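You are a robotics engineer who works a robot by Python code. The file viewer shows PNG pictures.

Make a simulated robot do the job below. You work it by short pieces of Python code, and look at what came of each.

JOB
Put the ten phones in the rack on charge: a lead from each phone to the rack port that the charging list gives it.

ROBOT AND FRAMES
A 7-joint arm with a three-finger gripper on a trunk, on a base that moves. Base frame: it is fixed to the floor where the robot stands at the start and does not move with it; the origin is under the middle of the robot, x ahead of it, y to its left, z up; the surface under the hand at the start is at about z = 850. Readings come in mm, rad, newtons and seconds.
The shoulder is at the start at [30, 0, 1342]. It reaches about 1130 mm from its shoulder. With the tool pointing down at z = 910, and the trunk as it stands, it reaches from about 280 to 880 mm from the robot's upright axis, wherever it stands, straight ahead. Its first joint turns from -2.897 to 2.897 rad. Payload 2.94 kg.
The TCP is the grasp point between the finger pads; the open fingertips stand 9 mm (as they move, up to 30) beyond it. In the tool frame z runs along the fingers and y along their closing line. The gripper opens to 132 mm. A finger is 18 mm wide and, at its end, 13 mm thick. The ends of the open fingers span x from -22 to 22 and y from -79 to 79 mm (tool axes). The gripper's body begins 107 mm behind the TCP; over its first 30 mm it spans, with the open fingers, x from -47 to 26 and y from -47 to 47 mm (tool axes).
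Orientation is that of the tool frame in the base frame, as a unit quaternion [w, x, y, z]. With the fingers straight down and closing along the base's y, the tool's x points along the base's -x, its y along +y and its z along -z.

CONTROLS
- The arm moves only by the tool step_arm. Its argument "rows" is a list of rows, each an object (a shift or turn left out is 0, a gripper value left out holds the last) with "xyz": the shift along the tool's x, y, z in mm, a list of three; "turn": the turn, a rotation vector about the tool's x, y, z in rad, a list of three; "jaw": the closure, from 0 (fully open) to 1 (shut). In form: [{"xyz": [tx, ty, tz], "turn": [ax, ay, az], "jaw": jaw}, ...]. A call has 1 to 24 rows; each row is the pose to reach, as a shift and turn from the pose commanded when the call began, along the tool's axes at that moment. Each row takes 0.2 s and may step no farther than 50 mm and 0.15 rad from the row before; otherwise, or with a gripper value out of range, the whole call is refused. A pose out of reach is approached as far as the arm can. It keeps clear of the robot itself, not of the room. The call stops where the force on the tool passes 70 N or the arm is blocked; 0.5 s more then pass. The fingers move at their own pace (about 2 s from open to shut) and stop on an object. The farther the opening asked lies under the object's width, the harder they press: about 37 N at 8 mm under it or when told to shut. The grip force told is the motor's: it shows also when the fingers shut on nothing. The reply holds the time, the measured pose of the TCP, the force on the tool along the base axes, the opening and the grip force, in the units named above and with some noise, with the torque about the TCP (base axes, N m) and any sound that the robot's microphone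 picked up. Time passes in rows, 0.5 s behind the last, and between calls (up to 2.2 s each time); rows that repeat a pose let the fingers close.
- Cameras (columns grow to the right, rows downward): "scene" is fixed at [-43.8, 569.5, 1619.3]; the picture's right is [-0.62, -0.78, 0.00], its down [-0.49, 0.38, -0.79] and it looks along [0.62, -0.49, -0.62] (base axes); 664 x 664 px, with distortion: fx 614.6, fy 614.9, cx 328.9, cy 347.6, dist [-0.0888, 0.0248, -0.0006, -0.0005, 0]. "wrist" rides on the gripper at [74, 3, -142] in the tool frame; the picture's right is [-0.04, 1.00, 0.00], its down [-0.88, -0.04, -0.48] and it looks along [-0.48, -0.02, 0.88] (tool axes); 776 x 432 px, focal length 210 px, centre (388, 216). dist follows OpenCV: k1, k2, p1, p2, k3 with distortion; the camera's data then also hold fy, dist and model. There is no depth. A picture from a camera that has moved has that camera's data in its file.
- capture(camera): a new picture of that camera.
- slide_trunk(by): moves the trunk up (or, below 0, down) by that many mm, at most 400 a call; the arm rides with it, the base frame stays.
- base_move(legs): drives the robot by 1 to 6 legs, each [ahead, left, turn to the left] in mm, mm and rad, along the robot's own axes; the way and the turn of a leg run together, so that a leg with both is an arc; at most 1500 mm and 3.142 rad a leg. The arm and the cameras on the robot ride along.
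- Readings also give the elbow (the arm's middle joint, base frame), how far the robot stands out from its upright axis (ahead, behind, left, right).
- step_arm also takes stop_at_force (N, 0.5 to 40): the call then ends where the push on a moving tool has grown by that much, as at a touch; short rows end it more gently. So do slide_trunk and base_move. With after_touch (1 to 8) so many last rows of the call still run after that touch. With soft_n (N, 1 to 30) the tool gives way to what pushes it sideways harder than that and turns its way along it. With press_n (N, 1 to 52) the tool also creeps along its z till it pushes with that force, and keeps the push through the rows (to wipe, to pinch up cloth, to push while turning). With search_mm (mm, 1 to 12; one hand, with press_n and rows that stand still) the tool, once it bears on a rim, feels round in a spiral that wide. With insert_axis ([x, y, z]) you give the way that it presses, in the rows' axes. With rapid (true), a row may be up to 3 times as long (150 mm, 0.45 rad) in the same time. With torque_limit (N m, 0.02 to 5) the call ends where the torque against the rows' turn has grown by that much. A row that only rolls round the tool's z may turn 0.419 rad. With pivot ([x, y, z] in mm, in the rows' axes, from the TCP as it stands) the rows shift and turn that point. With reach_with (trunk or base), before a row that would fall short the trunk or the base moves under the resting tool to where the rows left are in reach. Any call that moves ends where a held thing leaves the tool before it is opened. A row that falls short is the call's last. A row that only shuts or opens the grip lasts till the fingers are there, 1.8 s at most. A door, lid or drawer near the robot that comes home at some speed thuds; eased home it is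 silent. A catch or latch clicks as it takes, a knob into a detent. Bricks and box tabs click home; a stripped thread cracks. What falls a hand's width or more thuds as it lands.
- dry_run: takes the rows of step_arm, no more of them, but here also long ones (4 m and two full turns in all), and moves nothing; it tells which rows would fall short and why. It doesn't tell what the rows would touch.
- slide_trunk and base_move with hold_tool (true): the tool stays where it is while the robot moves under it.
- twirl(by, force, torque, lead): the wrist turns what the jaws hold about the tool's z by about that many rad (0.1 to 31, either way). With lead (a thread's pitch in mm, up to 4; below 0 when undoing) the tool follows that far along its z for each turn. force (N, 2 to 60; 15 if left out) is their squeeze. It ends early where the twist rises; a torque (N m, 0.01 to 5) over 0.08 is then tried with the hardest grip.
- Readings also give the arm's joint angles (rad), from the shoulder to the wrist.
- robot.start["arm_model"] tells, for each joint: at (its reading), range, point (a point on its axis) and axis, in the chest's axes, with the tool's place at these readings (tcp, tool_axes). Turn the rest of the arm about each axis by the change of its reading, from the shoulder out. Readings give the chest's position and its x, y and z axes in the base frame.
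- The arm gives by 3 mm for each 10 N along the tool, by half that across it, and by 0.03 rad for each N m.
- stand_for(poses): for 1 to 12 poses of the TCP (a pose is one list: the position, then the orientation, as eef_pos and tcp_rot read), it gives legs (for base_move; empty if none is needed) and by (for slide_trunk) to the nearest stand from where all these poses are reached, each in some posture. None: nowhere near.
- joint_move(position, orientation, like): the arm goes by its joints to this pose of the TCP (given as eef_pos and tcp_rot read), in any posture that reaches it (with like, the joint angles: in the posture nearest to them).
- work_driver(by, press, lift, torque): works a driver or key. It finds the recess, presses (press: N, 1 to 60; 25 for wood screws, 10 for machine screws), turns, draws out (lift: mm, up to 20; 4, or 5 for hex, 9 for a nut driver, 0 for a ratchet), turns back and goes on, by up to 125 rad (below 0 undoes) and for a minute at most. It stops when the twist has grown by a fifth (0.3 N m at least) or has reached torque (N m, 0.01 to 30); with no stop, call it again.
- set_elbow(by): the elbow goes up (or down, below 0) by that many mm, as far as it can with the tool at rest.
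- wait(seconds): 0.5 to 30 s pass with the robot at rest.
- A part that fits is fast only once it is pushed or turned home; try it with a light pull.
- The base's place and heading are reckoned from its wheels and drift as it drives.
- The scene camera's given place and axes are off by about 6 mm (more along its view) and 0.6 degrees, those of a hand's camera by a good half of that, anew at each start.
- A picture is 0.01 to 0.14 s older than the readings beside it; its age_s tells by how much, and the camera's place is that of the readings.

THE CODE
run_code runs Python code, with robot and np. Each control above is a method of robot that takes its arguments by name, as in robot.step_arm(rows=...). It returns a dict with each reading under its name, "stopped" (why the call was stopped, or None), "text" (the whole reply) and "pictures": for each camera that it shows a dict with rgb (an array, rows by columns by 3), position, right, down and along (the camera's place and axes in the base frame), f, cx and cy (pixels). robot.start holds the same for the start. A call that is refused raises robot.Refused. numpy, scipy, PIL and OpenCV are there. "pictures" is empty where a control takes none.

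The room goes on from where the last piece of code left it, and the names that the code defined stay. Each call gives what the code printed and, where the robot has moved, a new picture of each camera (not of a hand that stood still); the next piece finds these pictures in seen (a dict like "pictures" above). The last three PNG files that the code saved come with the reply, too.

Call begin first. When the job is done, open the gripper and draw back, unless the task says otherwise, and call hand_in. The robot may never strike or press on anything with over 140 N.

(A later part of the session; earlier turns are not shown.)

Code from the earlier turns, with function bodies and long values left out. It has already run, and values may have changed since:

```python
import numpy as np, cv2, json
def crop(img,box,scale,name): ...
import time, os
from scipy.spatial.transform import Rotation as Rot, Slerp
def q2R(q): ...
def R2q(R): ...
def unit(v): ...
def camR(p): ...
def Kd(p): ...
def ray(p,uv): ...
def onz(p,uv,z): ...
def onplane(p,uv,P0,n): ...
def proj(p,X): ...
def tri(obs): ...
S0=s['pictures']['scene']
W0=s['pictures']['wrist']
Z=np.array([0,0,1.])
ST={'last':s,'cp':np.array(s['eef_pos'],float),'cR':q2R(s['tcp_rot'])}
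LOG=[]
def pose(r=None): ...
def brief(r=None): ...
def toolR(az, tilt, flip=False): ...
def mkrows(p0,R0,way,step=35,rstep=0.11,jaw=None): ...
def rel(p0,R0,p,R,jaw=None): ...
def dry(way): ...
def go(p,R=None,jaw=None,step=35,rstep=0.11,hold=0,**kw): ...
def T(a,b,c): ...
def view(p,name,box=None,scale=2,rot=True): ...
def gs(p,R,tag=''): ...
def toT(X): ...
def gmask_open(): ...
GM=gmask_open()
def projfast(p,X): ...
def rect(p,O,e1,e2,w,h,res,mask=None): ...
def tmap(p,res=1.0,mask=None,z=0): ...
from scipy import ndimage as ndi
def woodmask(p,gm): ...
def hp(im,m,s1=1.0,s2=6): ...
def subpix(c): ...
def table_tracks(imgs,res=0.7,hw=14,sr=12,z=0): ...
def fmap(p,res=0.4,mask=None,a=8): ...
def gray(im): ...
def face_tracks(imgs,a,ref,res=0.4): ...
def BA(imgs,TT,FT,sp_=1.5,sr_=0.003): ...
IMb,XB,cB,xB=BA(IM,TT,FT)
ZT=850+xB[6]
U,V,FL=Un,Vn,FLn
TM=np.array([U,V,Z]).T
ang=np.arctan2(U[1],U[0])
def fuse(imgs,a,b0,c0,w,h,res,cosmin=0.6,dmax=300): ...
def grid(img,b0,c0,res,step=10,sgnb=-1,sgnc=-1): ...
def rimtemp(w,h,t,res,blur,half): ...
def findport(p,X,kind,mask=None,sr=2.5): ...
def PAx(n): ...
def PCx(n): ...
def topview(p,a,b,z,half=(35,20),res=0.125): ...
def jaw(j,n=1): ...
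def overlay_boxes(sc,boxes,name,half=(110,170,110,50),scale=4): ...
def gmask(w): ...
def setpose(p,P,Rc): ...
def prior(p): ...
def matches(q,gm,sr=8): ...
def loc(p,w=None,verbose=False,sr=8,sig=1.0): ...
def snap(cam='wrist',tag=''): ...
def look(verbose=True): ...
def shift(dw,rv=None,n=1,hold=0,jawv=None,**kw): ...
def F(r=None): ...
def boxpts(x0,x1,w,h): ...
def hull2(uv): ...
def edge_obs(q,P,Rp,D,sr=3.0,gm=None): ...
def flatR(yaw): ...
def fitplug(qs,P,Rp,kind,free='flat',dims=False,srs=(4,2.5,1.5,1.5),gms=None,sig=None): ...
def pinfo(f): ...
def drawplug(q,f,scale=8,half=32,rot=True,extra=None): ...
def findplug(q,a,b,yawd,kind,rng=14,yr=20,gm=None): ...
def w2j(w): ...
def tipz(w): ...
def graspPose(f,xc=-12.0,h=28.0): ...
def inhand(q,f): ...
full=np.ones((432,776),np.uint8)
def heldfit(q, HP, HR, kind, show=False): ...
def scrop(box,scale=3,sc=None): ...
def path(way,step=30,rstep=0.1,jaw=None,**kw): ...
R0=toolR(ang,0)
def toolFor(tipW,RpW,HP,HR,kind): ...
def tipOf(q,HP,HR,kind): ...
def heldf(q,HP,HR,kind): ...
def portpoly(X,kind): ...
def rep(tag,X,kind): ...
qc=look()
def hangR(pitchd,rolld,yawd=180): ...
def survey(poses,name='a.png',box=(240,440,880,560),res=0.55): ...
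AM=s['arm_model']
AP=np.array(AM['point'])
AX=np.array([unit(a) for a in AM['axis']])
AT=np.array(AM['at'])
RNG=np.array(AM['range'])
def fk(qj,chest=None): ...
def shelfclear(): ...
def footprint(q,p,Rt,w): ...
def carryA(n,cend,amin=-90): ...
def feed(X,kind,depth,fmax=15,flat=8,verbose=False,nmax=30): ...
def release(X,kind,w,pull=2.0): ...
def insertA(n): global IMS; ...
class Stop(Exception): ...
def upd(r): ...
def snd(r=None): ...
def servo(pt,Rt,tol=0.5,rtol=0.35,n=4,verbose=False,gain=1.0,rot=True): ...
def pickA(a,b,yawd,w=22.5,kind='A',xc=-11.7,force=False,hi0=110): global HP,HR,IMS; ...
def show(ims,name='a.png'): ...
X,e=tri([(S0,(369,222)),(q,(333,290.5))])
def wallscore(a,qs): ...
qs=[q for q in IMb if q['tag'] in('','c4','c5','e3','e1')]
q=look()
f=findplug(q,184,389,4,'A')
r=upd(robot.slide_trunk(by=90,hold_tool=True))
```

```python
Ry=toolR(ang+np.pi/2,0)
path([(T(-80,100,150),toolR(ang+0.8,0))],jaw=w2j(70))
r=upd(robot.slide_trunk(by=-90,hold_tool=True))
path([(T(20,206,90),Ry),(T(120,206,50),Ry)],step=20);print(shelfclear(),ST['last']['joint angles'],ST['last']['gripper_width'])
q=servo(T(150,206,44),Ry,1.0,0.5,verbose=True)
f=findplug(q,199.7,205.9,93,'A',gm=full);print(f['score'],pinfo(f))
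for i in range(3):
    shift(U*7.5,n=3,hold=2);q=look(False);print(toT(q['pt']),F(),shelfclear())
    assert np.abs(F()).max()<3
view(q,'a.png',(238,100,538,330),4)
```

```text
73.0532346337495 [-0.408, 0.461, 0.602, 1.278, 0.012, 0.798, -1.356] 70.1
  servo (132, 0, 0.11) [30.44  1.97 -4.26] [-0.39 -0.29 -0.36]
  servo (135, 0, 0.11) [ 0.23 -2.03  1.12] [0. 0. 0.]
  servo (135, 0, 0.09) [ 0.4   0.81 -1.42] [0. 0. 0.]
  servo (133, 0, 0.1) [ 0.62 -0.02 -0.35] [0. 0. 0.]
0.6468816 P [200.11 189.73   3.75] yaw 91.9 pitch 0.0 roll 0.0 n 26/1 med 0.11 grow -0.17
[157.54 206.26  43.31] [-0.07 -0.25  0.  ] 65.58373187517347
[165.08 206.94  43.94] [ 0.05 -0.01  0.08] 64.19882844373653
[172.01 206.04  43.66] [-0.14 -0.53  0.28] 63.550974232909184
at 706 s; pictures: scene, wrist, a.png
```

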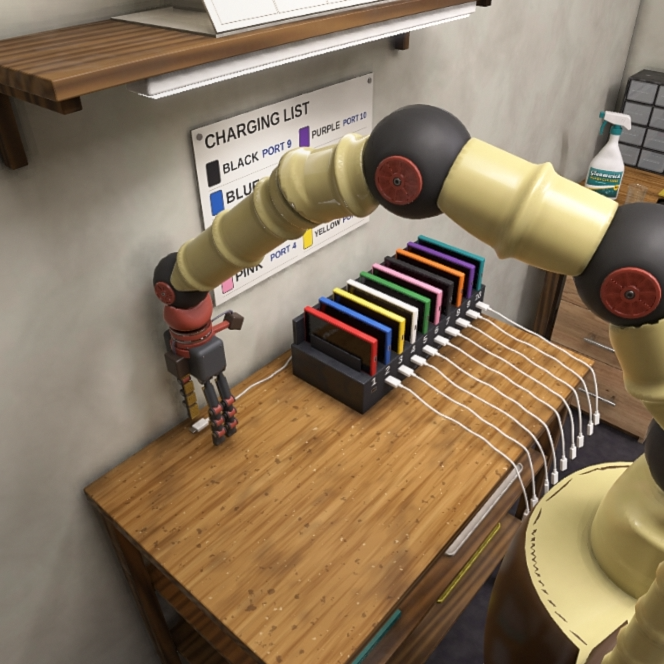

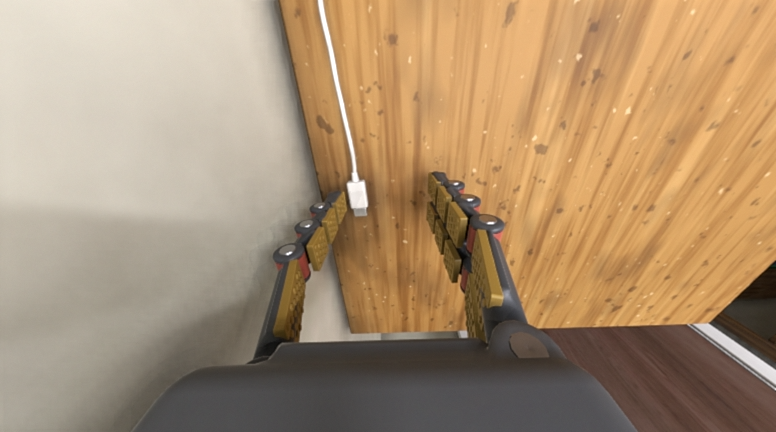

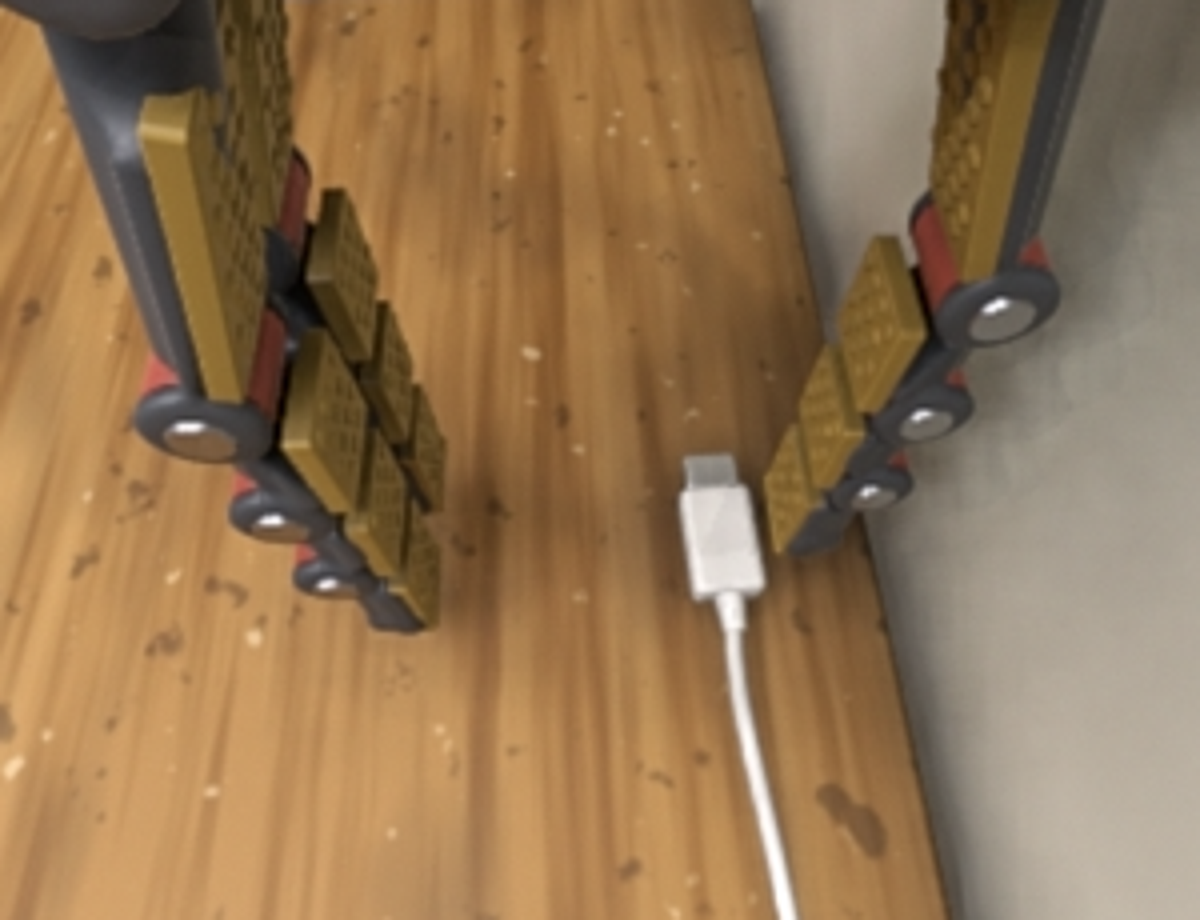

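```python
q=servo(T(175.3,204,43),Ry,(0.7,1,2),rot=False,n=3);print(toT(q['pt']),F())
for h in (37,33,31.3):
    q=servo(T(175.3,204,h),Ry,(0.9,1,0.8),rot=False,n=1,gain=0.9);upd(robot.wait(seconds=0.5));print(toT(q['pt']),F());assert np.abs(F()).max()<4
for w in (55,40,26): jaw(w2j(w));print(ST['last']['gripper_width'],F())
q=servo(T(170,204,29.2),Ry,(1.5,1.5,0.8),rot=False,n=2,gain=0.8);print(toT(q['pt']),F())
jaw(w2j(8));upd(robot.wait(seconds=0.5));brief();q=look(False);view(q,'a.png',(288,130,488,290),4)
assert 14<ST['last']['gripper_width']<17
shift(Z*15,n=2)
path([(T(150,300,45),Ry),(T(110,380,45),toolR(ang+np.radians(100),0))],step=12);brief()
```

```text
[175.51 204.07  42.47] [-0.61  0.01  0.7 ]
[175.26 203.28  37.9 ] [-0.27 -0.22  0.09]
[175.19 204.19  33.9 ] [-0.22  0.19  0.67]
[175.55 203.81  31.38] [ 0.14 -0.05  0.07]
54.8 [ 0.11  0.06 -0.17]
39.9 [ 0.01 -0.08  0.22]
26.1 [0.22 0.05 0.11]
[170.78 204.91  28.96] [ 0.7   0.48 -0.1 ]
t 715.4 p [672.7, 269.1, 880.1] F [1.0, 0.0, -0.6] T [-0.01, 0.01, -0.03] w 16.0 gf 29.3 stop None
    ['mean force: [0.29, 0.49, 0.1]', 'stops so far: 1, the hardest at 85 N']
t 720.1 p [580.6, 427.9, 897.2] F [0.6, 0.6, -0.6] T [-0.01, 0.01, 0.02] w 16.0 gf 29.1 stop None
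    ["joints allow a turn about the tool's z of: [4.189, -1.745]", 'stops so far: 1, the hardest at 85 N']
at 720 s; pictures: scene, wrist, a.png
```

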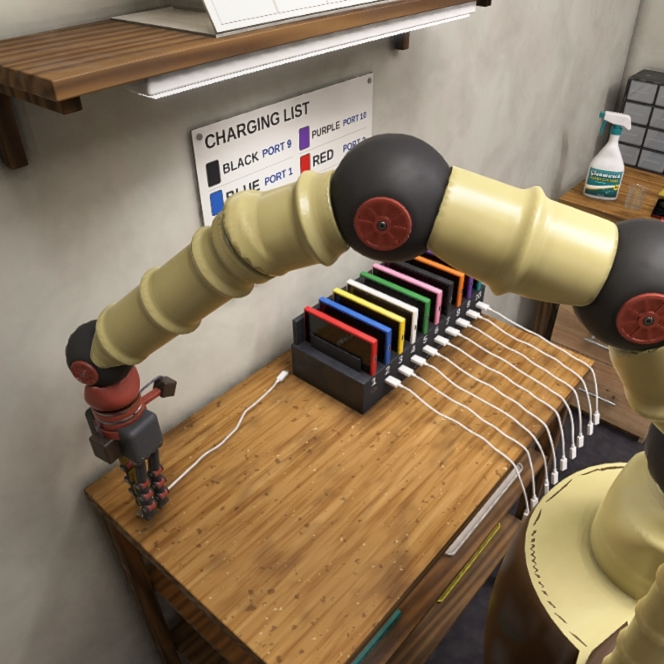

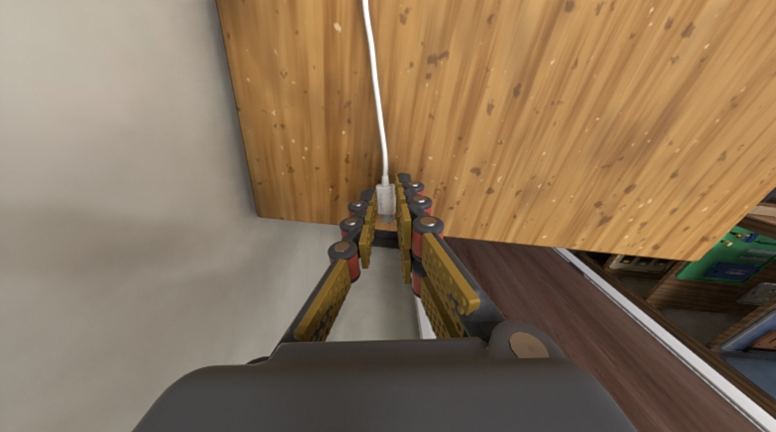

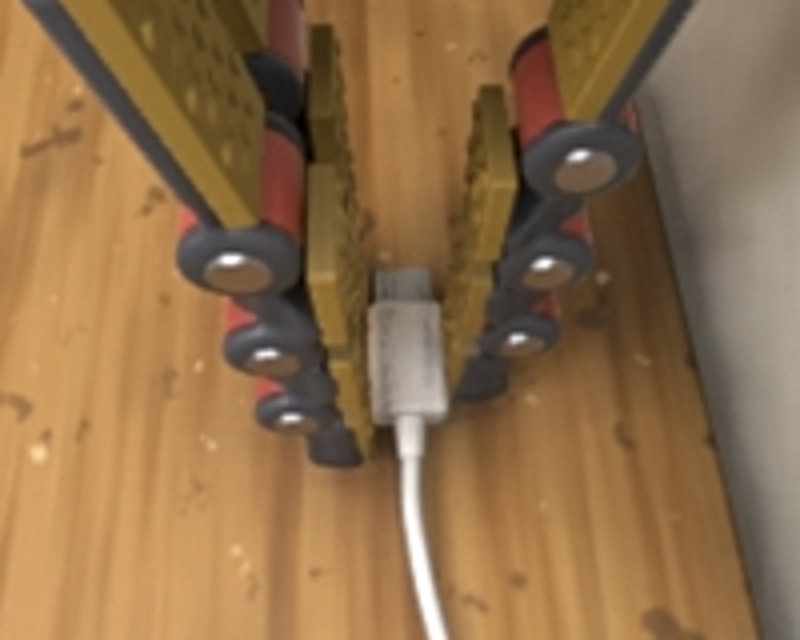

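```python
Ry2=toolR(ang+np.radians(125),0)
path([(T(0,380,45),toolR(ang+np.radians(115),0)),(T(-110,340,45),Ry2)],step=15);print(ST['last']['joint angles'])
q=servo(T(-110,340,34),Ry2,(3,3,1),rot=False,n=2,gain=0.9)
q=servo(T(-110,340,29.6),Ry2,(3,3,0.7),rot=False,n=2,gain=0.8);print(toT(q['pt']),F())
jaw(w2j(24));shift(Z*45,n=2)
r=upd(robot.slide_trunk(by=90,hold_tool=True))
q=look();f=findplug(q,-110,340,125,'A',yr=32);print(f['score'],pinfo(f))
yw=np.degrees(np.arctan2(f['R'][:,0]@V,f['R'][:,0]@U))
pickA(*toT(f['P'])[:2],yw,hi0=75);i0=IMS
carryA(1,(100,150));insertA(1);show(i0[1:]+IMS)
```

```text
[-0.798, 0.129, 0.752, 1.684, -0.01, 0.572, -1.56]
[-109.49  340.84   29.96] [-0.52 -0.62 -0.1 ]
loc (100, 0, 0.11) tool [-108.25  338.88   74.76] d prior [ 0.3  -1.05 -0.13] d eef [ 1.25 -1.95 -0.02] rot [ 0.11 -0.09 -0.07]
0.9517044 P [-109.9   341.81    3.75] yaw 127.0 pitch 0.0 roll 0.0 n 45/1 med 0.08 grow -0.06
found 0.96 P [-109.82  341.72    3.75] yaw 127.0 pitch 0.0 roll 0.0 n 54/1 med 0.11 grow -0.05 (94, 0, 0.1) j [-0.834, 0.236, 0.749, 1.686, 0.002, 0.468, -1.562] shelf 176
footprint [0, 0]
down [ 0.42 -0.23  0.38] [ 0.1  -0.15  0.14]
in hand pre [-12.49  -0.76  23.78] post [-12.18  -0.85  23.78] yaw 0.3 61 w 16.0 26.1 [ 0.01 -0.06 -0.12]
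shelf 69 aimed [-2.85 -0.13  0.39] (166, 5, 0.11)
-1.5(0.5,-0.3):-0 -1.0(0.5,0.8):0 0.5(-0.6,-0.3):0 1.2(-0.1,-0.3):1 2.6(0.4,-0.4):3 3.0(0.2,-0.4):5 3.7(0.0,-0.4):5 4.4(-0.0,-0.4):7 5.1(-0.1,-0.4):9 5.3(-0.1,-0.4):10 5.5(-0.1,-0.4):10 7.5(-0.2,-0.4):8 8.7(-0.2,-0.4):9 ['heard: snap'] 9.3(-0.1,-0.4):8 9.7(-0.1,-0.4):10 9.8(-0.0,-0.5):14 9.8(-0.0,-0.5):15 F [-15.05  -0.81   2.11]
pull [ 2.65 -1.33 -0.63] depth 9.78 -> 9.75 []
open [ 1.39 -0.25  0.43] []
port 1 P [-13.26 -30.98  42.  ] yaw 0.6 pitch -0.0 roll -0.0 n 54/1 med 0.11 grow 0.11
at 781 s; pictures: scene, wrist, a.png
```

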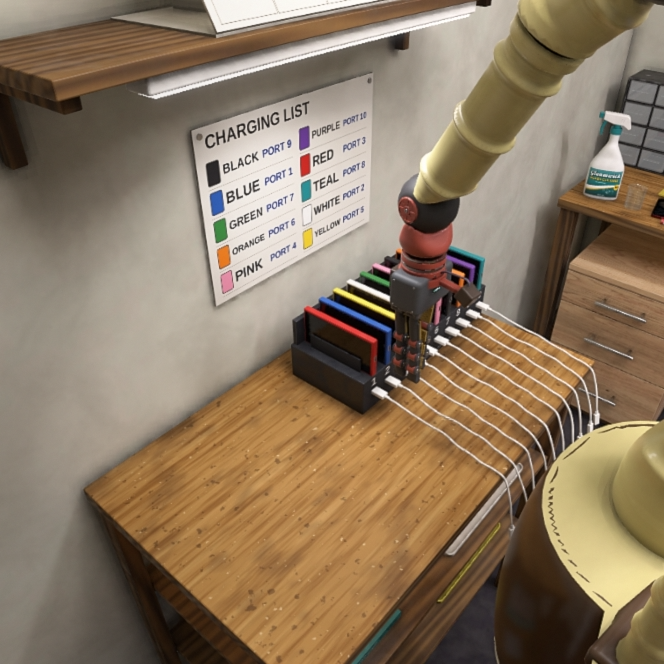

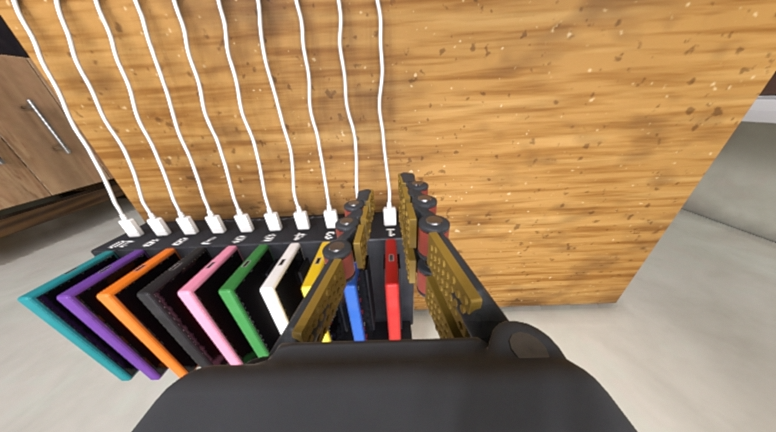

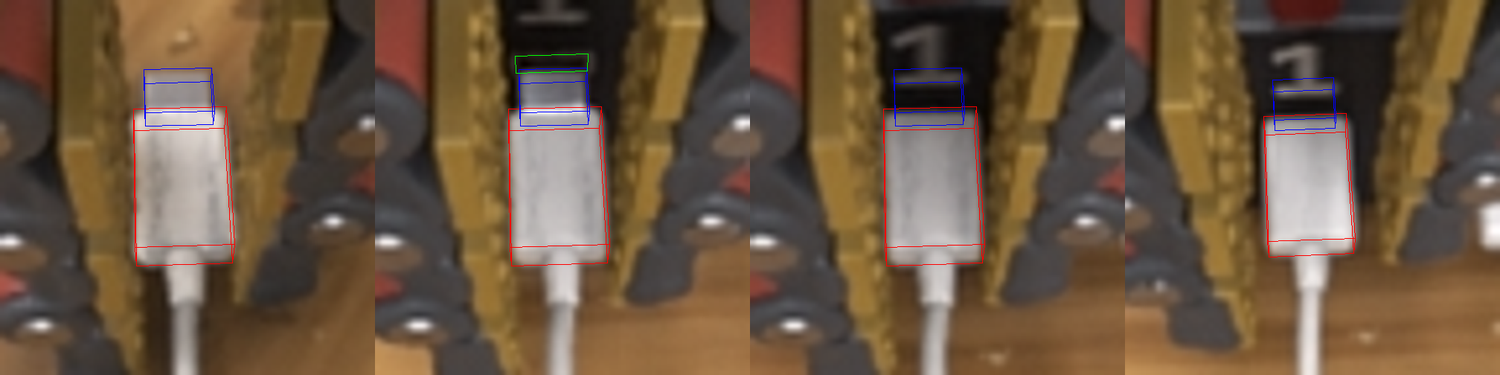

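```python
def fkc(qj):
    Rr=np.eye(3);t=np.zeros(3);pts=[];axs=[]
    for i in range(7):
        pts.append(Rr@AP[i]+t);axs.append(Rr@AX[i]);Ri=Rot.from_rotvec(AX[i]*(qj[i]-AT[i])).as_matrix()
        t=Rr@(AP[i]-Ri@AP[i])+t;Rr=Rr@Ri
    return Rr@np.array(AM['tcp'])+t,Rr@np.array(AM['tool_axes']).T,np.array(pts),np.array(axs)
def ik(p,Rt,q0,chest,j3=None,it=40):
    q=np.array(q0,float);p=p-chest
    for k in range(it):
        pp,RR,pts,axs=fkc(q);e=np.concatenate([(p-pp)/300,Rot.from_matrix(Rt@RR.T).as_rotvec()])
        J=np.vstack([np.cross(axs,pp-pts).T/300,axs.T])
        if j3 is not None: J=np.vstack([J,0.3*np.eye(7)[2]]);e=np.append(e,0.3*(j3-q[2]))
        if np.linalg.norm(e)<1e-4: break
        dq=J.T@np.linalg.solve(J@J.T+1e-4*np.eye(len(e)),e);q+=dq*min(1,0.4/np.abs(dq).max())
    return q,np.linalg.norm(e[:6])
def wrap(q): return (q+np.pi)%(2*np.pi)-np.pi
def HRth(th): 
    d=np.array([-np.cos(th),0,np.sin(th)]);y=np.array([0,1.,0]);return np.array([d,y,np.cross(d,y)]).T
TH=np.radians(32);HPc=np.array([-13.0,-0.85,22.5])
RINS=np.array([U,-Z,V]).T
def turnpath(Ra,Rb,n,long=True):
    # swing the tool's z the short way, roll about it the long or short way
    za,zb=Ra[:,2],Rb[:,2];ax=np.cross(za,zb);sw=unit(ax)*np.arctan2(np.linalg.norm(ax),za@zb)
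    roll=Rot.from_matrix((Rot.from_rotvec(sw).as_matrix()@Ra).T@Rb).as_rotvec()[2]
    if long and roll>0: roll-=2*np.pi
    if not long and roll<0: roll+=2*np.pi
    return [Rot.from_rotvec(sw*t).as_matrix()@Ra@Rot.from_rotvec([0,0,roll*t]).as_matrix() for t in np.linspace(0,1,n)],roll
PORT={10:8,9:10,8:6,7:9,6:4,5:7,4:2,3:5,2:1,1:3}
def simulate(n,ar,br,zs,rho,verbose=False):
    k=PORT[n];chest=T(ar,br,0);chest[2]=zs
    Rg=hangR(75,rho)@HRth(TH).T;pg=T(-306,-31-40*(k-1),-105)-Rg@HPc
    Ri=RINS@HRth(TH).T;pi_=PCx(n)-U*19.5-Ri@HPc
    q,e=ik(pg,Rg,[0.3,0.5,0.6,1.8,0.3,-0.6,2.0],chest,0.6,80);q=wrap(q);res=[]
    for qs in (q,wrap(q*[1,1,1,1,1,-1,1]+[0,0,0,0,np.pi,0,np.pi])):
        Rs,roll=turnpath(Rg,Ri,14);pm=pg.copy();pm[2]=ZT+170
        way=[(pg+(pm-pg)*t,Rg) for t in np.linspace(0,1,5)]+[(pm+(pi_-U*100+Z*60-pm)*t,R_) for t,R_ in zip(np.linspace(0,1,14),Rs)]+[(pi_,Ri)]
        Q=[];qq=qs;em=0
        for p,R_ in way: qq,e=ik(p,R_,qq,chest,0.6);Q.append(qq);em=max(em,e)
        Q=np.array(Q);mg=np.minimum(Q-RNG[:,0],RNG[:,1]-Q).min(0)
        res.append((round(mg.min(),2),int(np.argmin(mg))+1,round(np.abs(Q[:,5]).min(),2),round(em,3),Q[0,4:].round(1).tolist(),Q[-1,4:].round(1).tolist()))
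    return max(res),np.degrees(roll)
for zs in (1340,1000):
  for ar,db in [(-810,300),(-810,150),(-810,-150),(-900,250)]:
    for rho in (-20,0,20):
        print(zs,ar,db,rho,simulate(6,ar,-151+db,zs,rho))
```

```text
1340 -810 300 -20 ((np.float64(-2.0), 7, np.float64(0.71), np.float64(0.0), [1.7, 0.8, 0.2], [4.0, 1.3, -5.0]), np.float64(-236.4766361314779))
1340 -810 300 0 ((np.float64(-0.32), 7, np.float64(0.65), np.float64(0.0), [-0.7, -0.8, 3.0], [0.8, -1.3, -1.9]), np.float64(-242.8979943461042))
1340 -810 300 20 ((np.float64(-0.03), 7, np.float64(0.71), np.float64(0.0), [-0.2, -1.0, 3.0], [0.8, -1.3, -1.9]), np.float64(-248.226755017989))
1340 -810 150 -20 ((np.float64(-0.37), 7, np.float64(0.73), np.float64(0.0), [-0.9, -0.9, 3.1], [1.1, -1.4, -1.9]), np.float64(-236.4766361314779))
1340 -810 150 0 ((np.float64(-0.12), 7, np.float64(0.78), np.float64(0.0), [-0.4, -1.0, 3.0], [1.1, -1.4, -1.9]), np.float64(-242.8979943461042))
1340 -810 150 20 ((np.float64(-0.1), 7, np.float64(0.85), np.float64(0.0), [0.2, -1.1, 3.1], [1.1, -1.4, -1.9]), np.float64(-248.226755017989))
1340 -810 -150 -20 ((np.float64(-2.3), 7, np.float64(0.84), np.float64(0.0), [3.0, 1.1, 0.1], [4.7, 1.5, -5.3]), np.float64(-236.4766361314779))
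1340 -810 -150 0 ((np.float64(-2.3), 7, np.float64(0.78), np.float64(0.0), [-2.8, 1.0, 0.2], [-1.6, 1.5, -5.3]), np.float64(-242.8979943461042))
1340 -810 -150 20 ((np.float64(-2.3), 7, np.float64(0.73), np.float64(0.0), [-2.2, 0.9, 0.1], [-1.6, 1.5, -5.3]), np.float64(-248.226755017989))
1340 -900 250 -20 ((np.float64(-2.25), 7, np.float64(0.63), np.float64(0.0), [1.9, 0.7, 0.3], [4.1, 1.2, -5.3]), np.float64(-236.4766361314779))
1340 -900 250 0 ((np.float64(-0.37), 7, np.float64(0.57), np.float64(0.0), [-0.6, -0.8, 3.1], [1.0, -1.2, -2.1]), np.float64(-242.8979943461042))
1340 -900 250 20 ((np.float64(-0.02), 7, np.float64(0.6), np.float64(0.0), [0.0, -0.8, 3.0], [1.0, -1.2, -2.1]), np.float64(-248.226755017989))
1000 -810 300 -20 ((np.float64(-2.22), 7, np.float64(0.27), np.float64(0.0), [1.3, 0.8, 0.8], [4.1, 1.1, -5.2]), np.float64(-236.4766361314779))
1000 -810 300 0 ((np.float64(-2.22), 7, np.float64(0.18), np.float64(0.0), [2.0, 0.6, 0.5], [4.1, 1.1, -5.2]), np.float64(-242.8979943461042))
1000 -810 300 20 ((np.float64(-1.23), 7, np.float64(0.02), np.float64(0.0), [2.9, 0.5, -0.0], [-2.2, 1.1, 1.1]), np.float64(-248.226755017989))
1000 -810 150 -20 ((np.float64(-2.28), 7, np.float64(0.13), np.float64(0.0), [1.8, 0.7, 0.5], [4.3, 1.3, -5.3]), np.float64(-236.4766361314779))
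1000 -810 150 0 ((np.float64(0.32), 5, np.float64(0.02), np.float64(0.0), [2.5, 0.6, 0.2], [1.1, -1.3, -2.1]), np.float64(-242.8979943461042))
1000 -810 150 20 ((np.float64(0.05), 7, np.float64(0.15), np.float64(0.0), [0.3, -0.6, 3.0], [1.1, -1.3, -2.1]), np.float64(-248.226755017989))
1000 -810 -150 -20 ((np.float64(-0.56), 7, np.float64(0.14), np.float64(0.0), [2.9, 0.6, 0.2], [-1.6, 1.5, 0.8]), np.float64(-236.4766361314779))
1000 -810 -150 0 ((np.float64(0.02), 7, np.float64(0.33), np.float64(0.0), [0.6, -0.6, 3.0], [1.5, -1.5, -2.4]), np.float64(-242.8979943461042))
1000 -810 -150 20 ((np.float64(0.39), 7, np.float64(0.66), np.float64(0.0), [1.4, -0.7, 2.6], [1.5, -1.5, -2.4]), np.float64(-248.226755017989))
1000 -900 250 -20 ((np.float64(-2.42), 7, np.float64(0.17), np.float64(0.0), [1.4, 0.7, 0.9], [4.2, 1.1, -5.4]), np.float64(-236.4766361314779))
1000 -900 250 0 ((np.float64(-2.42), 7, np.float64(0.06), np.float64(0.0), [2.1, 0.5, 0.5], [4.2, 1.1, -5.4]), np.float64(-242.8979943461042))
1000 -900 250 20 ((np.float64(-0.75), 7, np.float64(0.05), np.float64(0.0), [0.1, -0.4, 3.0], [-2.1, 1.1, 0.9]), np.float64(-248.226755017989))
at 781 s; pictures: none, as the robot has not moved
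```

```python
print('cabinet feet',toT(onz(qc,(197,131),0)),toT(onz(qc,(235,217),0)),'thing on floor',toT(onz(W0,(128,40),0)),toT(onz(W0,(20,30),0)),'robot',toT([0,0,0]))
G={'R':np.eye(3),'t':np.zeros(3)}
def pose(r=None):
    r=r or ST['last'];return G['R']@np.array(r['eef_pos'],float)+G['t'],G['R']@q2R(r['tcp_rot'])
def snap(cam='wrist',tag=''):
    p=dict(robot.capture(camera=cam)['pictures'][cam]);p['tp'],p['tR']=pose();p['tag']=tag;p['cam']=cam;p['w']=ST['last']['gripper_width']
    if cam=='wrist':
        p['position']=G['R']@p['position']+G['t']
        for k in('right','down','along'): p[k]=G['R']@p[k]
    LOG.append(p)
    if len(LOG)>300: LOG.pop(100)
    return p
def chest(): return G['R']@np.array(ST['last']['chest position'])+G['t']
def anchor(sr=22):
    for it in range(2):
        p=snap();q=loc(p,sr=sr if it==0 else 8,sig=8 if it==0 else 2);q0=prior(p);print('anchor',q['n'],(q['pt']-q0['pt'])@TM,np.degrees(Rot.from_matrix(q['Rt']@q0['Rt'].T).as_rotvec())@TM)
        assert q['n'][0]+q['n'][1]>15 and q['n'][2]<0.4
        yaw=Rot.from_matrix(q['Rt']@q0['Rt'].T).as_rotvec()[2];dR=Rot.from_rotvec(Z*yaw).as_matrix();dt=q['pt']-dR@q0['pt'];dt[2]=0
        G['t']=dR@G['t']+dt;G['R']=dR@G['R']
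def drive(ar,br,**kw):
    c=chest();d=T(ar,br,0)-c;h=ST['last']['robot x, y, heading'][2];Rh=G['R']@Rot.from_rotvec(Z*h).as_matrix();d=Rh.T@d
    r=upd(robot.base_move(legs=[[float(d[0]),float(d[1]),0.0]],**kw));print('base',r['robot x, y, heading'],toT(chest()),snd());return r
path([(T(-60,-60,200),R0)]);jaw(0)
drive(-760,40)
path([(T(-170,-60,130),R0)]);upd(robot.wait(seconds=1));anchor();print(ST['last']['joint angles'])
```

```text
cabinet feet [ -326.82 -1248.51  -851.32] [  113.87 -1251.21  -851.32] thing on floor [ -764.44 -1461.17  -851.32] [ -907.88 -1930.45  -851.32] robot [-538.81   61.   -851.32]
base [-225.9, -60.1, -0.003] [-768.65   43.46  387.58] []
anchor (128, 6, 0.1) [-3.38 -1.76  0.97] [0.   0.03 0.06]
anchor (129, 6, 0.11) [ 0.   -0.01  0.97] [0.   0.03 0.  ]
[-0.01, 0.333, 0.641, 1.473, 0.005, 0.689, -0.171]
at 789 s; pictures: scene, wrist
```

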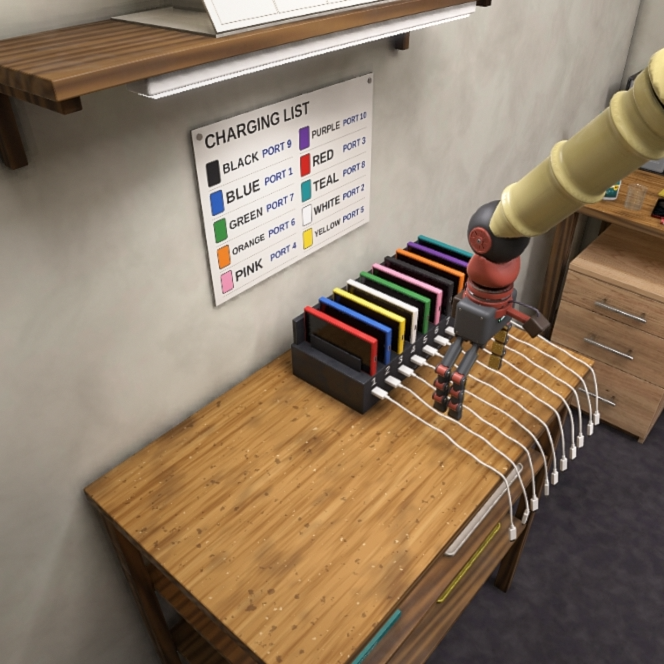

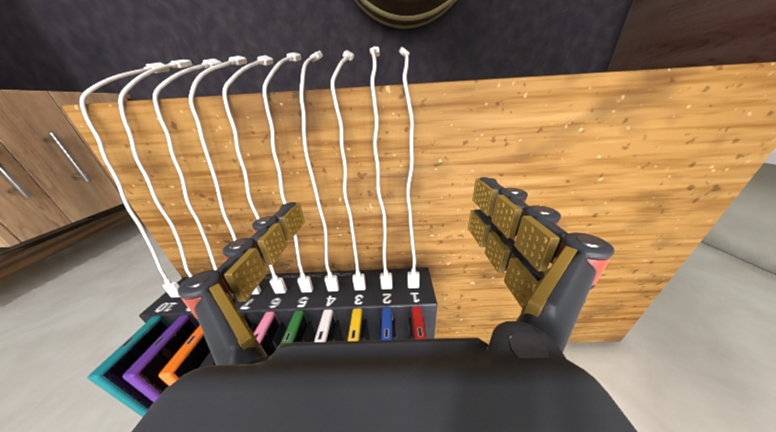

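```python
r=upd(robot.slide_trunk(by=-190,hold_tool=True));print(toT(chest()),r['joint angles'])
path([(T(-355,0,100),R0)])
QH=[]
for b in (10,-90,-190,-290,-390):
    path([(T(-355,b,5),R0)]);upd(robot.wait(seconds=1));QH.append(look())
print(ST['last']['joint angles'])
view(QH[1],'a.png',(200,90,580,250),4);view(QH[3],'b.png',(200,90,580,250),4)
```

```text
[-771.75   42.09  203.08] [-0.009, 0.126, 0.555, 1.421, 0.003, 1.035, -0.169]
loc (5, 0, 0.11) tool [-353.24    7.53    4.04] d prior [ 0.21 -0.26 -0.81] d eef [ 0.28  0.08 -0.94] rot [-0.1  -0.   -0.05]
loc (7, 0, 0.16) tool [-355.96  -87.94    3.35] d prior [ 0.35 -0.16 -0.35] d eef [-0.14 -0.22  0.07] rot [-0.    0.02 -0.03]
loc (8, 0, 0.1) tool [-357.17 -188.39    4.86] d prior [-0.11 -0.42 -0.61] d eef [ 0.36 -0.3  -0.92] rot [ 0.02  0.03 -0.04]
loc (9, 0, 0.05) tool [-354.71 -293.35    4.79] d prior [-0.09 -0.1   0.07] d eef [-1.09 -0.53  0.51] rot [-0.08  0.01  0.08]
loc (7, 0, 0.19) tool [-354.35 -389.98    3.38] d prior [-0.44 -0.16 -0.43] d eef [-0.11 -0.05 -0.01] rot [-0.06  0.04 -0.01]
[0.651, 0.22, 0.665, 1.456, 0.003, 0.798, -0.84]
at 808 s; pictures: scene, wrist, a.png, b.png
```

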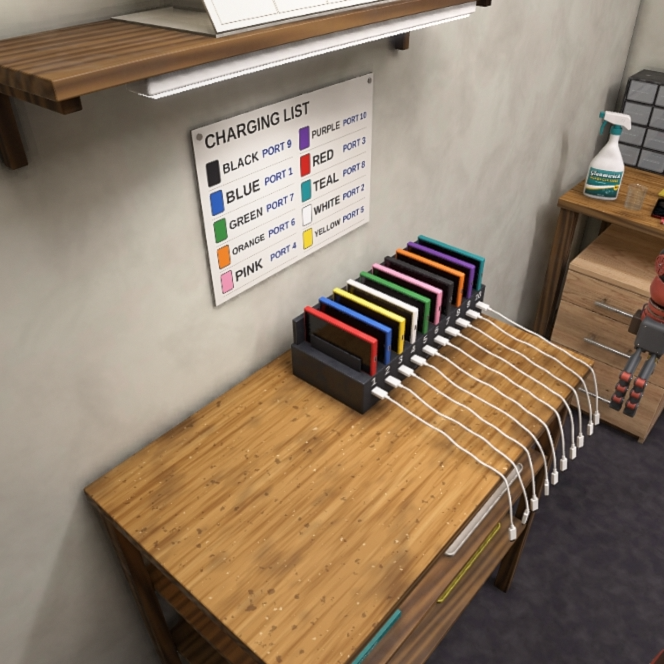

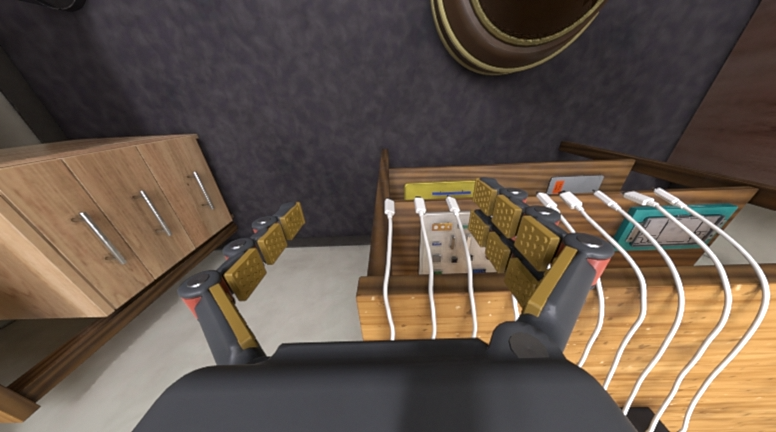

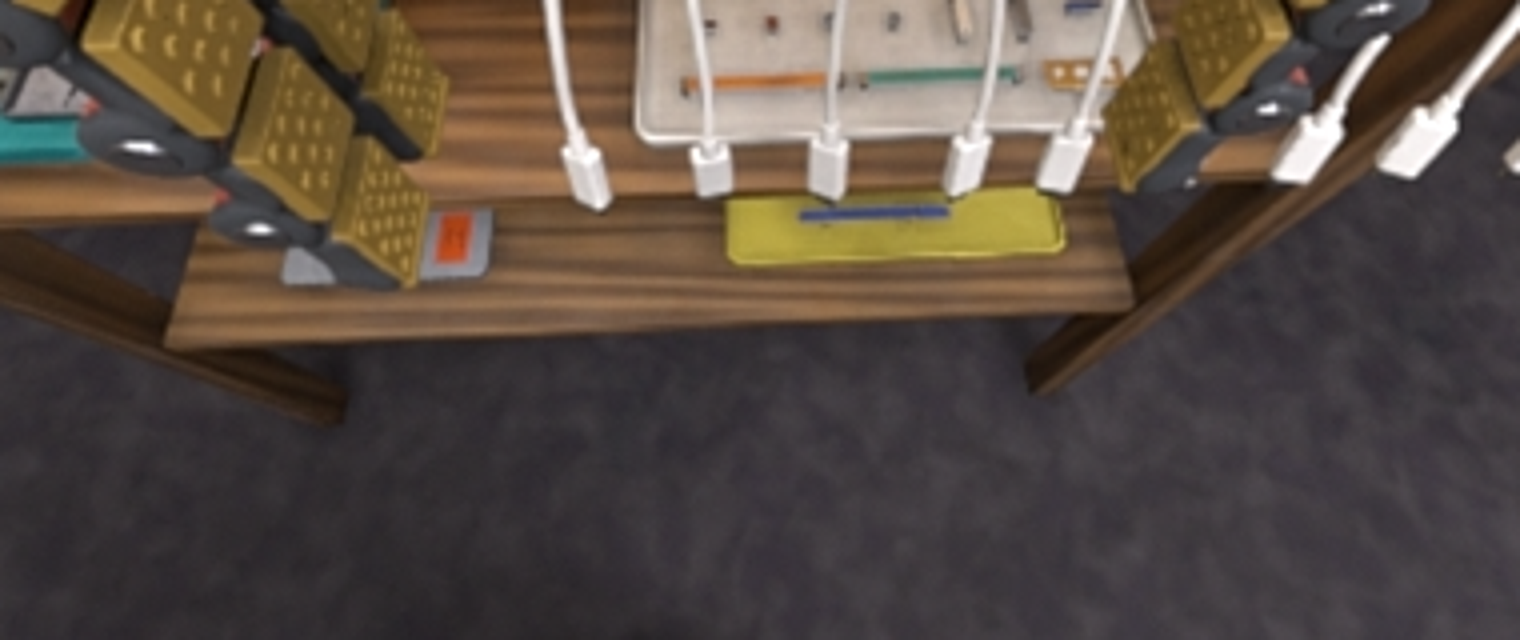

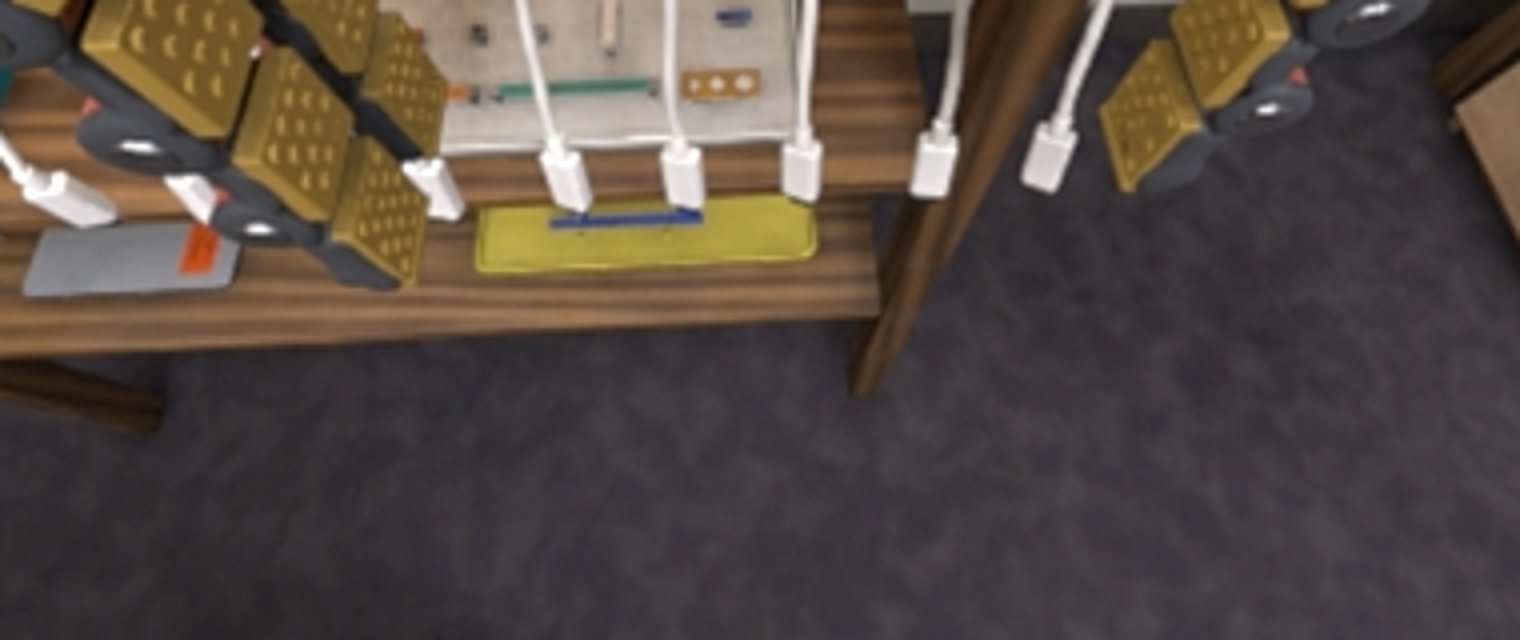

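```python
def whitemap(q):
    if 'wh' not in q:
        x=q['rgb'].astype(np.float32);q['wh']=np.clip((x.min(-1)-110)/70,0,1)*gmask(q['w'])
    return q['wh']
def hangfind(qs,P0,rng=(12,22,12),rolls=(-75,-45,-15,15,45,75),pitch=75):
    g=np.stack(np.meshgrid(*[np.arange(-r,r+0.1,1.5) for r in rng],indexing='ij'),-1).reshape(-1,3)@TM.T+P0
    Rp=hangR(pitch,0);ins=np.array([[x,y,0] for x in(-10,-5,0,5,10) for y in(-3,0,3)])@Rp.T
    out=np.array([[25,0,0],[27,0,0],[0,12,0],[0,-12,0],[8,12,0],[8,-12,0],[-21,7,0],[-21,-7,0]])@Rp.T;sc=0
    for q in qs:
        def sm(X): 
            uv=projfast(q,g[:,None]+X)[0];return ndi.map_coordinates(whitemap(q),[uv[...,1],uv[...,0]],order=1).mean(1)
        sc=sc+sm(ins)-0.7*sm(out)
    P=g[np.argmax(sc)];fs=[]
    for roll in rolls:
        f=fitplug(qs,P,hangR(pitch,roll),'C',free='6',srs=(2.5,1.5,1.2,1.0),sig=[0.02,0.02,0.02,0.1,0.2,0.2])
        if f is not None: f['cost']=f['rms']+0.3*abs(f['grow'])-0.001*f['n'];fs.append(f)
    fs.sort(key=lambda f:f['cost']);f=fs[0]
    if f['R'][:,2]@U>0: f['R']=f['R']@np.diag([1,-1,-1.])
    return f
def rollof(f):
    y=f['R'][:,1];return np.degrees(np.arctan2(-y@U*-1,-y@V))
HANG={};ims=[]
for k in range(1,11):
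    P0=T(-306,-31-40*(k-1),-105);qs=[q for q in QH if abs(toT(q['position'])[1]-toT(P0)[1])<175 and gmask(132)[tuple(np.clip(projfast(q,P0)[0].round().astype(int)[::-1],0,[431,775]))]]
    f=hangfind(qs,P0);HANG[k]=f;print(k,pinfo(f),'normal az %.0f'%np.degrees(np.arctan2(-f['R'][:,2]@V,-f['R'][:,2]@U)))
    qs.sort(key=lambda q:np.linalg.norm(q['position']-P0));ims.append(np.vstack([drawplug(q,f,5,15) for q in (qs+qs)[:2]]))
show(ims)
```

```text
1 P [-306.    -30.08 -105.61] yaw -178.6 pitch -77.0 roll 33.2 n 55/2 med 0.03 grow -0.17 normal az -33
2 P [-307.68  -71.44 -101.49] yaw -78.8 pitch -89.8 roll 87.1 n 41/2 med 0.09 grow -0.04 normal az 14
3 P [-305.99 -109.55 -105.79] yaw -179.5 pitch -78.0 roll 28.8 n 55/2 med 0.05 grow -0.14 normal az -29
4 P [-307.21 -155.06 -104.16] yaw 179.5 pitch -77.9 roll -24.0 n 57/2 med 0.09 grow -0.05 normal az 24
5 P [-307.95 -187.12 -103.39] yaw 177.8 pitch -77.8 roll 18.0 n 68/3 med 0.10 grow -0.19 normal az -21
6 P [-306.19 -229.44 -104.7 ] yaw 179.8 pitch -79.4 roll 25.3 n 55/2 med 0.04 grow -0.08 normal az -26
7 P [-308.06 -267.78 -102.76] yaw -179.1 pitch -76.2 roll 21.3 n 59/2 med 0.05 grow -0.16 normal az -21
8 P [-305.98 -306.6  -105.11] yaw -179.5 pitch -78.5 roll 24.4 n 56/2 med 0.04 grow -0.15 normal az -24
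9 P [-308.57 -349.83 -100.79] yaw 177.9 pitch -73.4 roll 23.3 n 60/2 med 0.09 grow -0.18 normal az -26
10 P [-305.61 -389.31 -105.27] yaw 178.8 pitch -75.5 roll 36.0 n 58/2 med 0.05 grow -0.02 normal az -38
at 808 s; pictures: a.png
```

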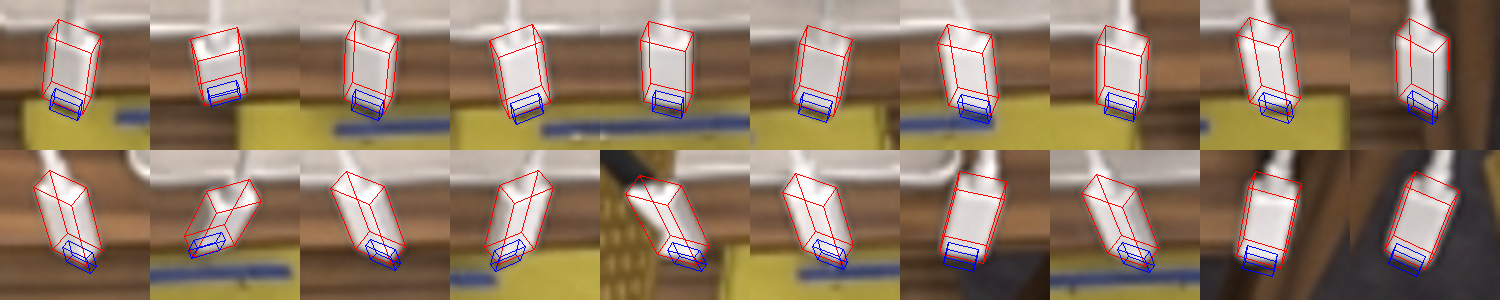

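```python
t0=time.time()
for zs in (960,1060):
  for ar,db in [(-720,-220),(-780,-120),(-780,-220),(-850,-120)]:
    for n,rho in [(6,-10),(6,5),(6,25),(5,25)]:
        r_,roll=simulate(n,ar,-31-40*(PORT[n]-1)+db,zs,rho);print(zs,ar,db,'n',n,'rho',rho,'margin %.2f j%d min|j6| %.2f err %.3f'%r_[:4],r_[4],r_[5])
print(time.time()-t0)
```

```text
960 -720 -220 n 6 rho -10 margin 0.02 j7 min|j6| 0.34 err 0.000 [0.7, -0.5, 3.0] [1.6, -1.6, -2.3]
960 -720 -220 n 6 rho 5 margin 0.31 j4 min|j6| 0.60 err 0.000 [1.3, -0.6, 2.7] [1.6, -1.6, -2.3]
960 -720 -220 n 6 rho 25 margin 0.31 j6 min|j6| 0.83 err 0.000 [1.9, -0.8, 2.4] [1.6, -1.6, -2.3]
960 -720 -220 n 5 rho 25 margin 0.14 j6 min|j6| 0.83 err 0.000 [1.9, -0.8, 2.4] [1.7, -1.8, -2.6]
960 -780 -120 n 6 rho -10 margin -2.48 j7 min|j6| 0.07 err 0.000 [-3.0, 0.5, 0.0] [-1.6, 1.5, -5.5]
960 -780 -120 n 6 rho 5 margin 0.20 j7 min|j6| 0.40 err 0.000 [0.9, -0.5, 2.8] [1.5, -1.5, -2.3]
960 -780 -120 n 6 rho 25 margin 0.42 j4 min|j6| 0.71 err 0.000 [1.6, -0.7, 2.5] [1.5, -1.5, -2.3]
960 -780 -120 n 5 rho 25 margin 0.29 j6 min|j6| 0.71 err 0.000 [1.6, -0.7, 2.5] [1.6, -1.7, -2.5]
960 -780 -220 n 6 rho -10 margin 0.03 j7 min|j6| 0.26 err 0.000 [0.6, -0.5, 3.0] [1.6, -1.6, -2.4]
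960 -780 -220 n 6 rho 5 margin 0.35 j6 min|j6| 0.54 err 0.000 [1.3, -0.6, 2.6] [1.6, -1.6, -2.4]
960 -780 -220 n 6 rho 25 margin 0.35 j6 min|j6| 0.80 err 0.000 [1.8, -0.8, 2.4] [1.6, -1.6, -2.4]
960 -780 -220 n 5 rho 25 margin 0.18 j6 min|j6| 0.80 err 0.000 [1.8, -0.8, 2.4] [1.7, -1.8, -2.7]
960 -850 -120 n 6 rho -10 margin -1.94 j5 min|j6| 0.04 err 0.000 [-3.1, 0.4, 0.1] [-4.8, -1.5, -2.5]
960 -850 -120 n 6 rho 5 margin 0.29 j7 min|j6| 0.34 err 0.000 [0.8, -0.5, 2.7] [1.5, -1.5, -2.5]
960 -850 -120 n 6 rho 25 margin 0.50 j6 min|j6| 0.67 err 0.000 [1.6, -0.7, 2.4] [1.5, -1.5, -2.5]
960 -850 -120 n 5 rho 25 margin 0.32 j7 min|j6| 0.67 err 0.000 [1.6, -0.7, 2.4] [1.6, -1.6, -2.7]
1060 -720 -220 n 6 rho -10 margin -2.34 j7 min|j6| 0.35 err 0.000 [-2.7, 0.8, 0.1] [-1.5, 1.6, -5.3]
1060 -720 -220 n 6 rho 5 margin -0.09 j7 min|j6| 0.61 err 0.000 [1.0, -0.7, 3.1] [1.6, -1.6, -2.2]
1060 -720 -220 n 6 rho 25 margin 0.24 j7 min|j6| 0.78 err 0.000 [1.7, -0.8, 2.8] [1.6, -1.6, -2.2]
1060 -720 -220 n 5 rho 25 margin 0.18 j6 min|j6| 0.78 err 0.000 [1.7, -0.8, 2.8] [1.7, -1.8, -2.4]
1060 -780 -120 n 6 rho -10 margin -1.95 j5 min|j6| 0.07 err 0.000 [-3.1, 0.8, 0.1] [-4.8, -1.5, -2.2]
1060 -780 -120 n 6 rho 5 margin -0.13 j7 min|j6| 0.40 err 0.000 [0.6, -0.8, 3.1] [1.5, -1.5, -2.2]
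1060 -780 -120 n 6 rho 25 margin 0.14 j7 min|j6| 0.72 err 0.000 [1.3, -0.7, 2.9] [1.5, -1.5, -2.2]
1060 -780 -120 n 5 rho 25 margin 0.14 j7 min|j6| 0.72 err 0.000 [1.3, -0.7, 2.9] [1.6, -1.6, -2.4]
1060 -780 -220 n 6 rho -10 margin -2.45 j7 min|j6| 0.26 err 0.000 [-2.8, 0.7, 0.1] [-1.5, 1.6, -5.5]
1060 -780 -220 n 6 rho 5 margin 0.01 j7 min|j6| 0.54 err 0.000 [0.9, -0.7, 3.0] [1.6, -1.6, -2.3]
1060 -780 -220 n 6 rho 25 margin 0.34 j7 min|j6| 0.76 err 0.000 [1.6, -0.8, 2.7] [1.6, -1.6, -2.3]
1060 -780 -220 n 5 rho 25 margin 0.21 j6 min|j6| 0.76 err 0.000 [1.6, -0.8, 2.7] [1.7, -1.7, -2.6]
1060 -850 -120 n 6 rho -10 margin -1.98 j5 min|j6| 0.04 err 0.000 [-3.1, 0.7, 0.1] [-4.8, -1.5, -2.3]
1060 -850 -120 n 6 rho 5 margin -0.03 j7 min|j6| 0.35 err 0.000 [0.6, -0.7, 3.0] [1.5, -1.5, -2.3]
1060 -850 -120 n 6 rho 25 margin 0.30 j7 min|j6| 0.68 err 0.000 [1.3, -0.7, 2.7] [1.5, -1.5, -2.3]
1060 -850 -120 n 5 rho 25 margin 0.30 j7 min|j6| 0.68 err 0.000 [1.3, -0.7, 2.7] [1.6, -1.6, -2.6]
4.207159519195557
at 808 s; pictures: none, as the robot has not moved
```

```python
HPc=np.array([-11.5,-0.85,23.5])
path([(T(-355,-390,150),R0),(T(-250,-50,200),R0)])
drive(-830,-470)
r=upd(robot.slide_trunk(by=965-chest()[2]));print(toT(chest()),r['joint angles'],toT(pose()[0]))
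path([(T(-200,-330,140),R0)]);upd(robot.wait(seconds=1));anchor()
def graspC(f,rho=None):
    Rp=f['R']
    if rho is not None:
        d=Rp[:,0];Rn=hangR(77,rho);y=unit(Rn[:,1]-d*(Rn[:,1]@d));Rp=np.array([d,y,np.cross(d,y)]).T
    Rg=Rp@HRth(TH).T;return f['P']-Rg@HPc,Rg
def plan(n,pg,Rg):
    Ri=RINS@HRth(TH).T;pi_=PCx(n)-U*19.5-Ri@HPc;c=chest();j3=ST['last']['joint angles'][2]
    q,e=ik(pg,Rg,[-0.4,-0.3,0.6,2.0,1.5,-0.7,2.4],c,0.6,80);q2,e2=ik(pi_,Ri,[-0.6,0.3,0.6,1.2,1.5,-1.5,-2.3],c,0.6,80);return q,q2
pg,Rg=graspC(HANG[8]);pre=pg-Rg[:,2]*70
q1,q2=plan(10,pre,Rg);print(q1,q2,ST['last']['joint angles'],toT(pre))
```

```text
base [-189.4, -578.8, -0.003] [-829.92 -478.1   202.58] []
[-831.55 -478.11  114.08] [-0.01, -0.091, 0.515, 1.592, 0.0, 1.122, -0.166] [-308.32 -569.84  112.68]
anchor (57, 6, 0.1) [-2.02 -6.74 -0.04] [0.01 0.18 0.18]
anchor (57, 6, 0.1) [-0.   -0.06 -0.11] [0.02 0.16 0.01]
[-1.02  0.04  0.6   2.01  1.79 -0.82  2.36] [-0.68  0.63  0.6   1.    1.54 -1.52 -2.48] [-0.431, 0.22, 0.394, 1.248, -0.002, 1.274, 0.25] [-360.11 -277.62  -33.65]
at 821 s; pictures: scene, wrist
```

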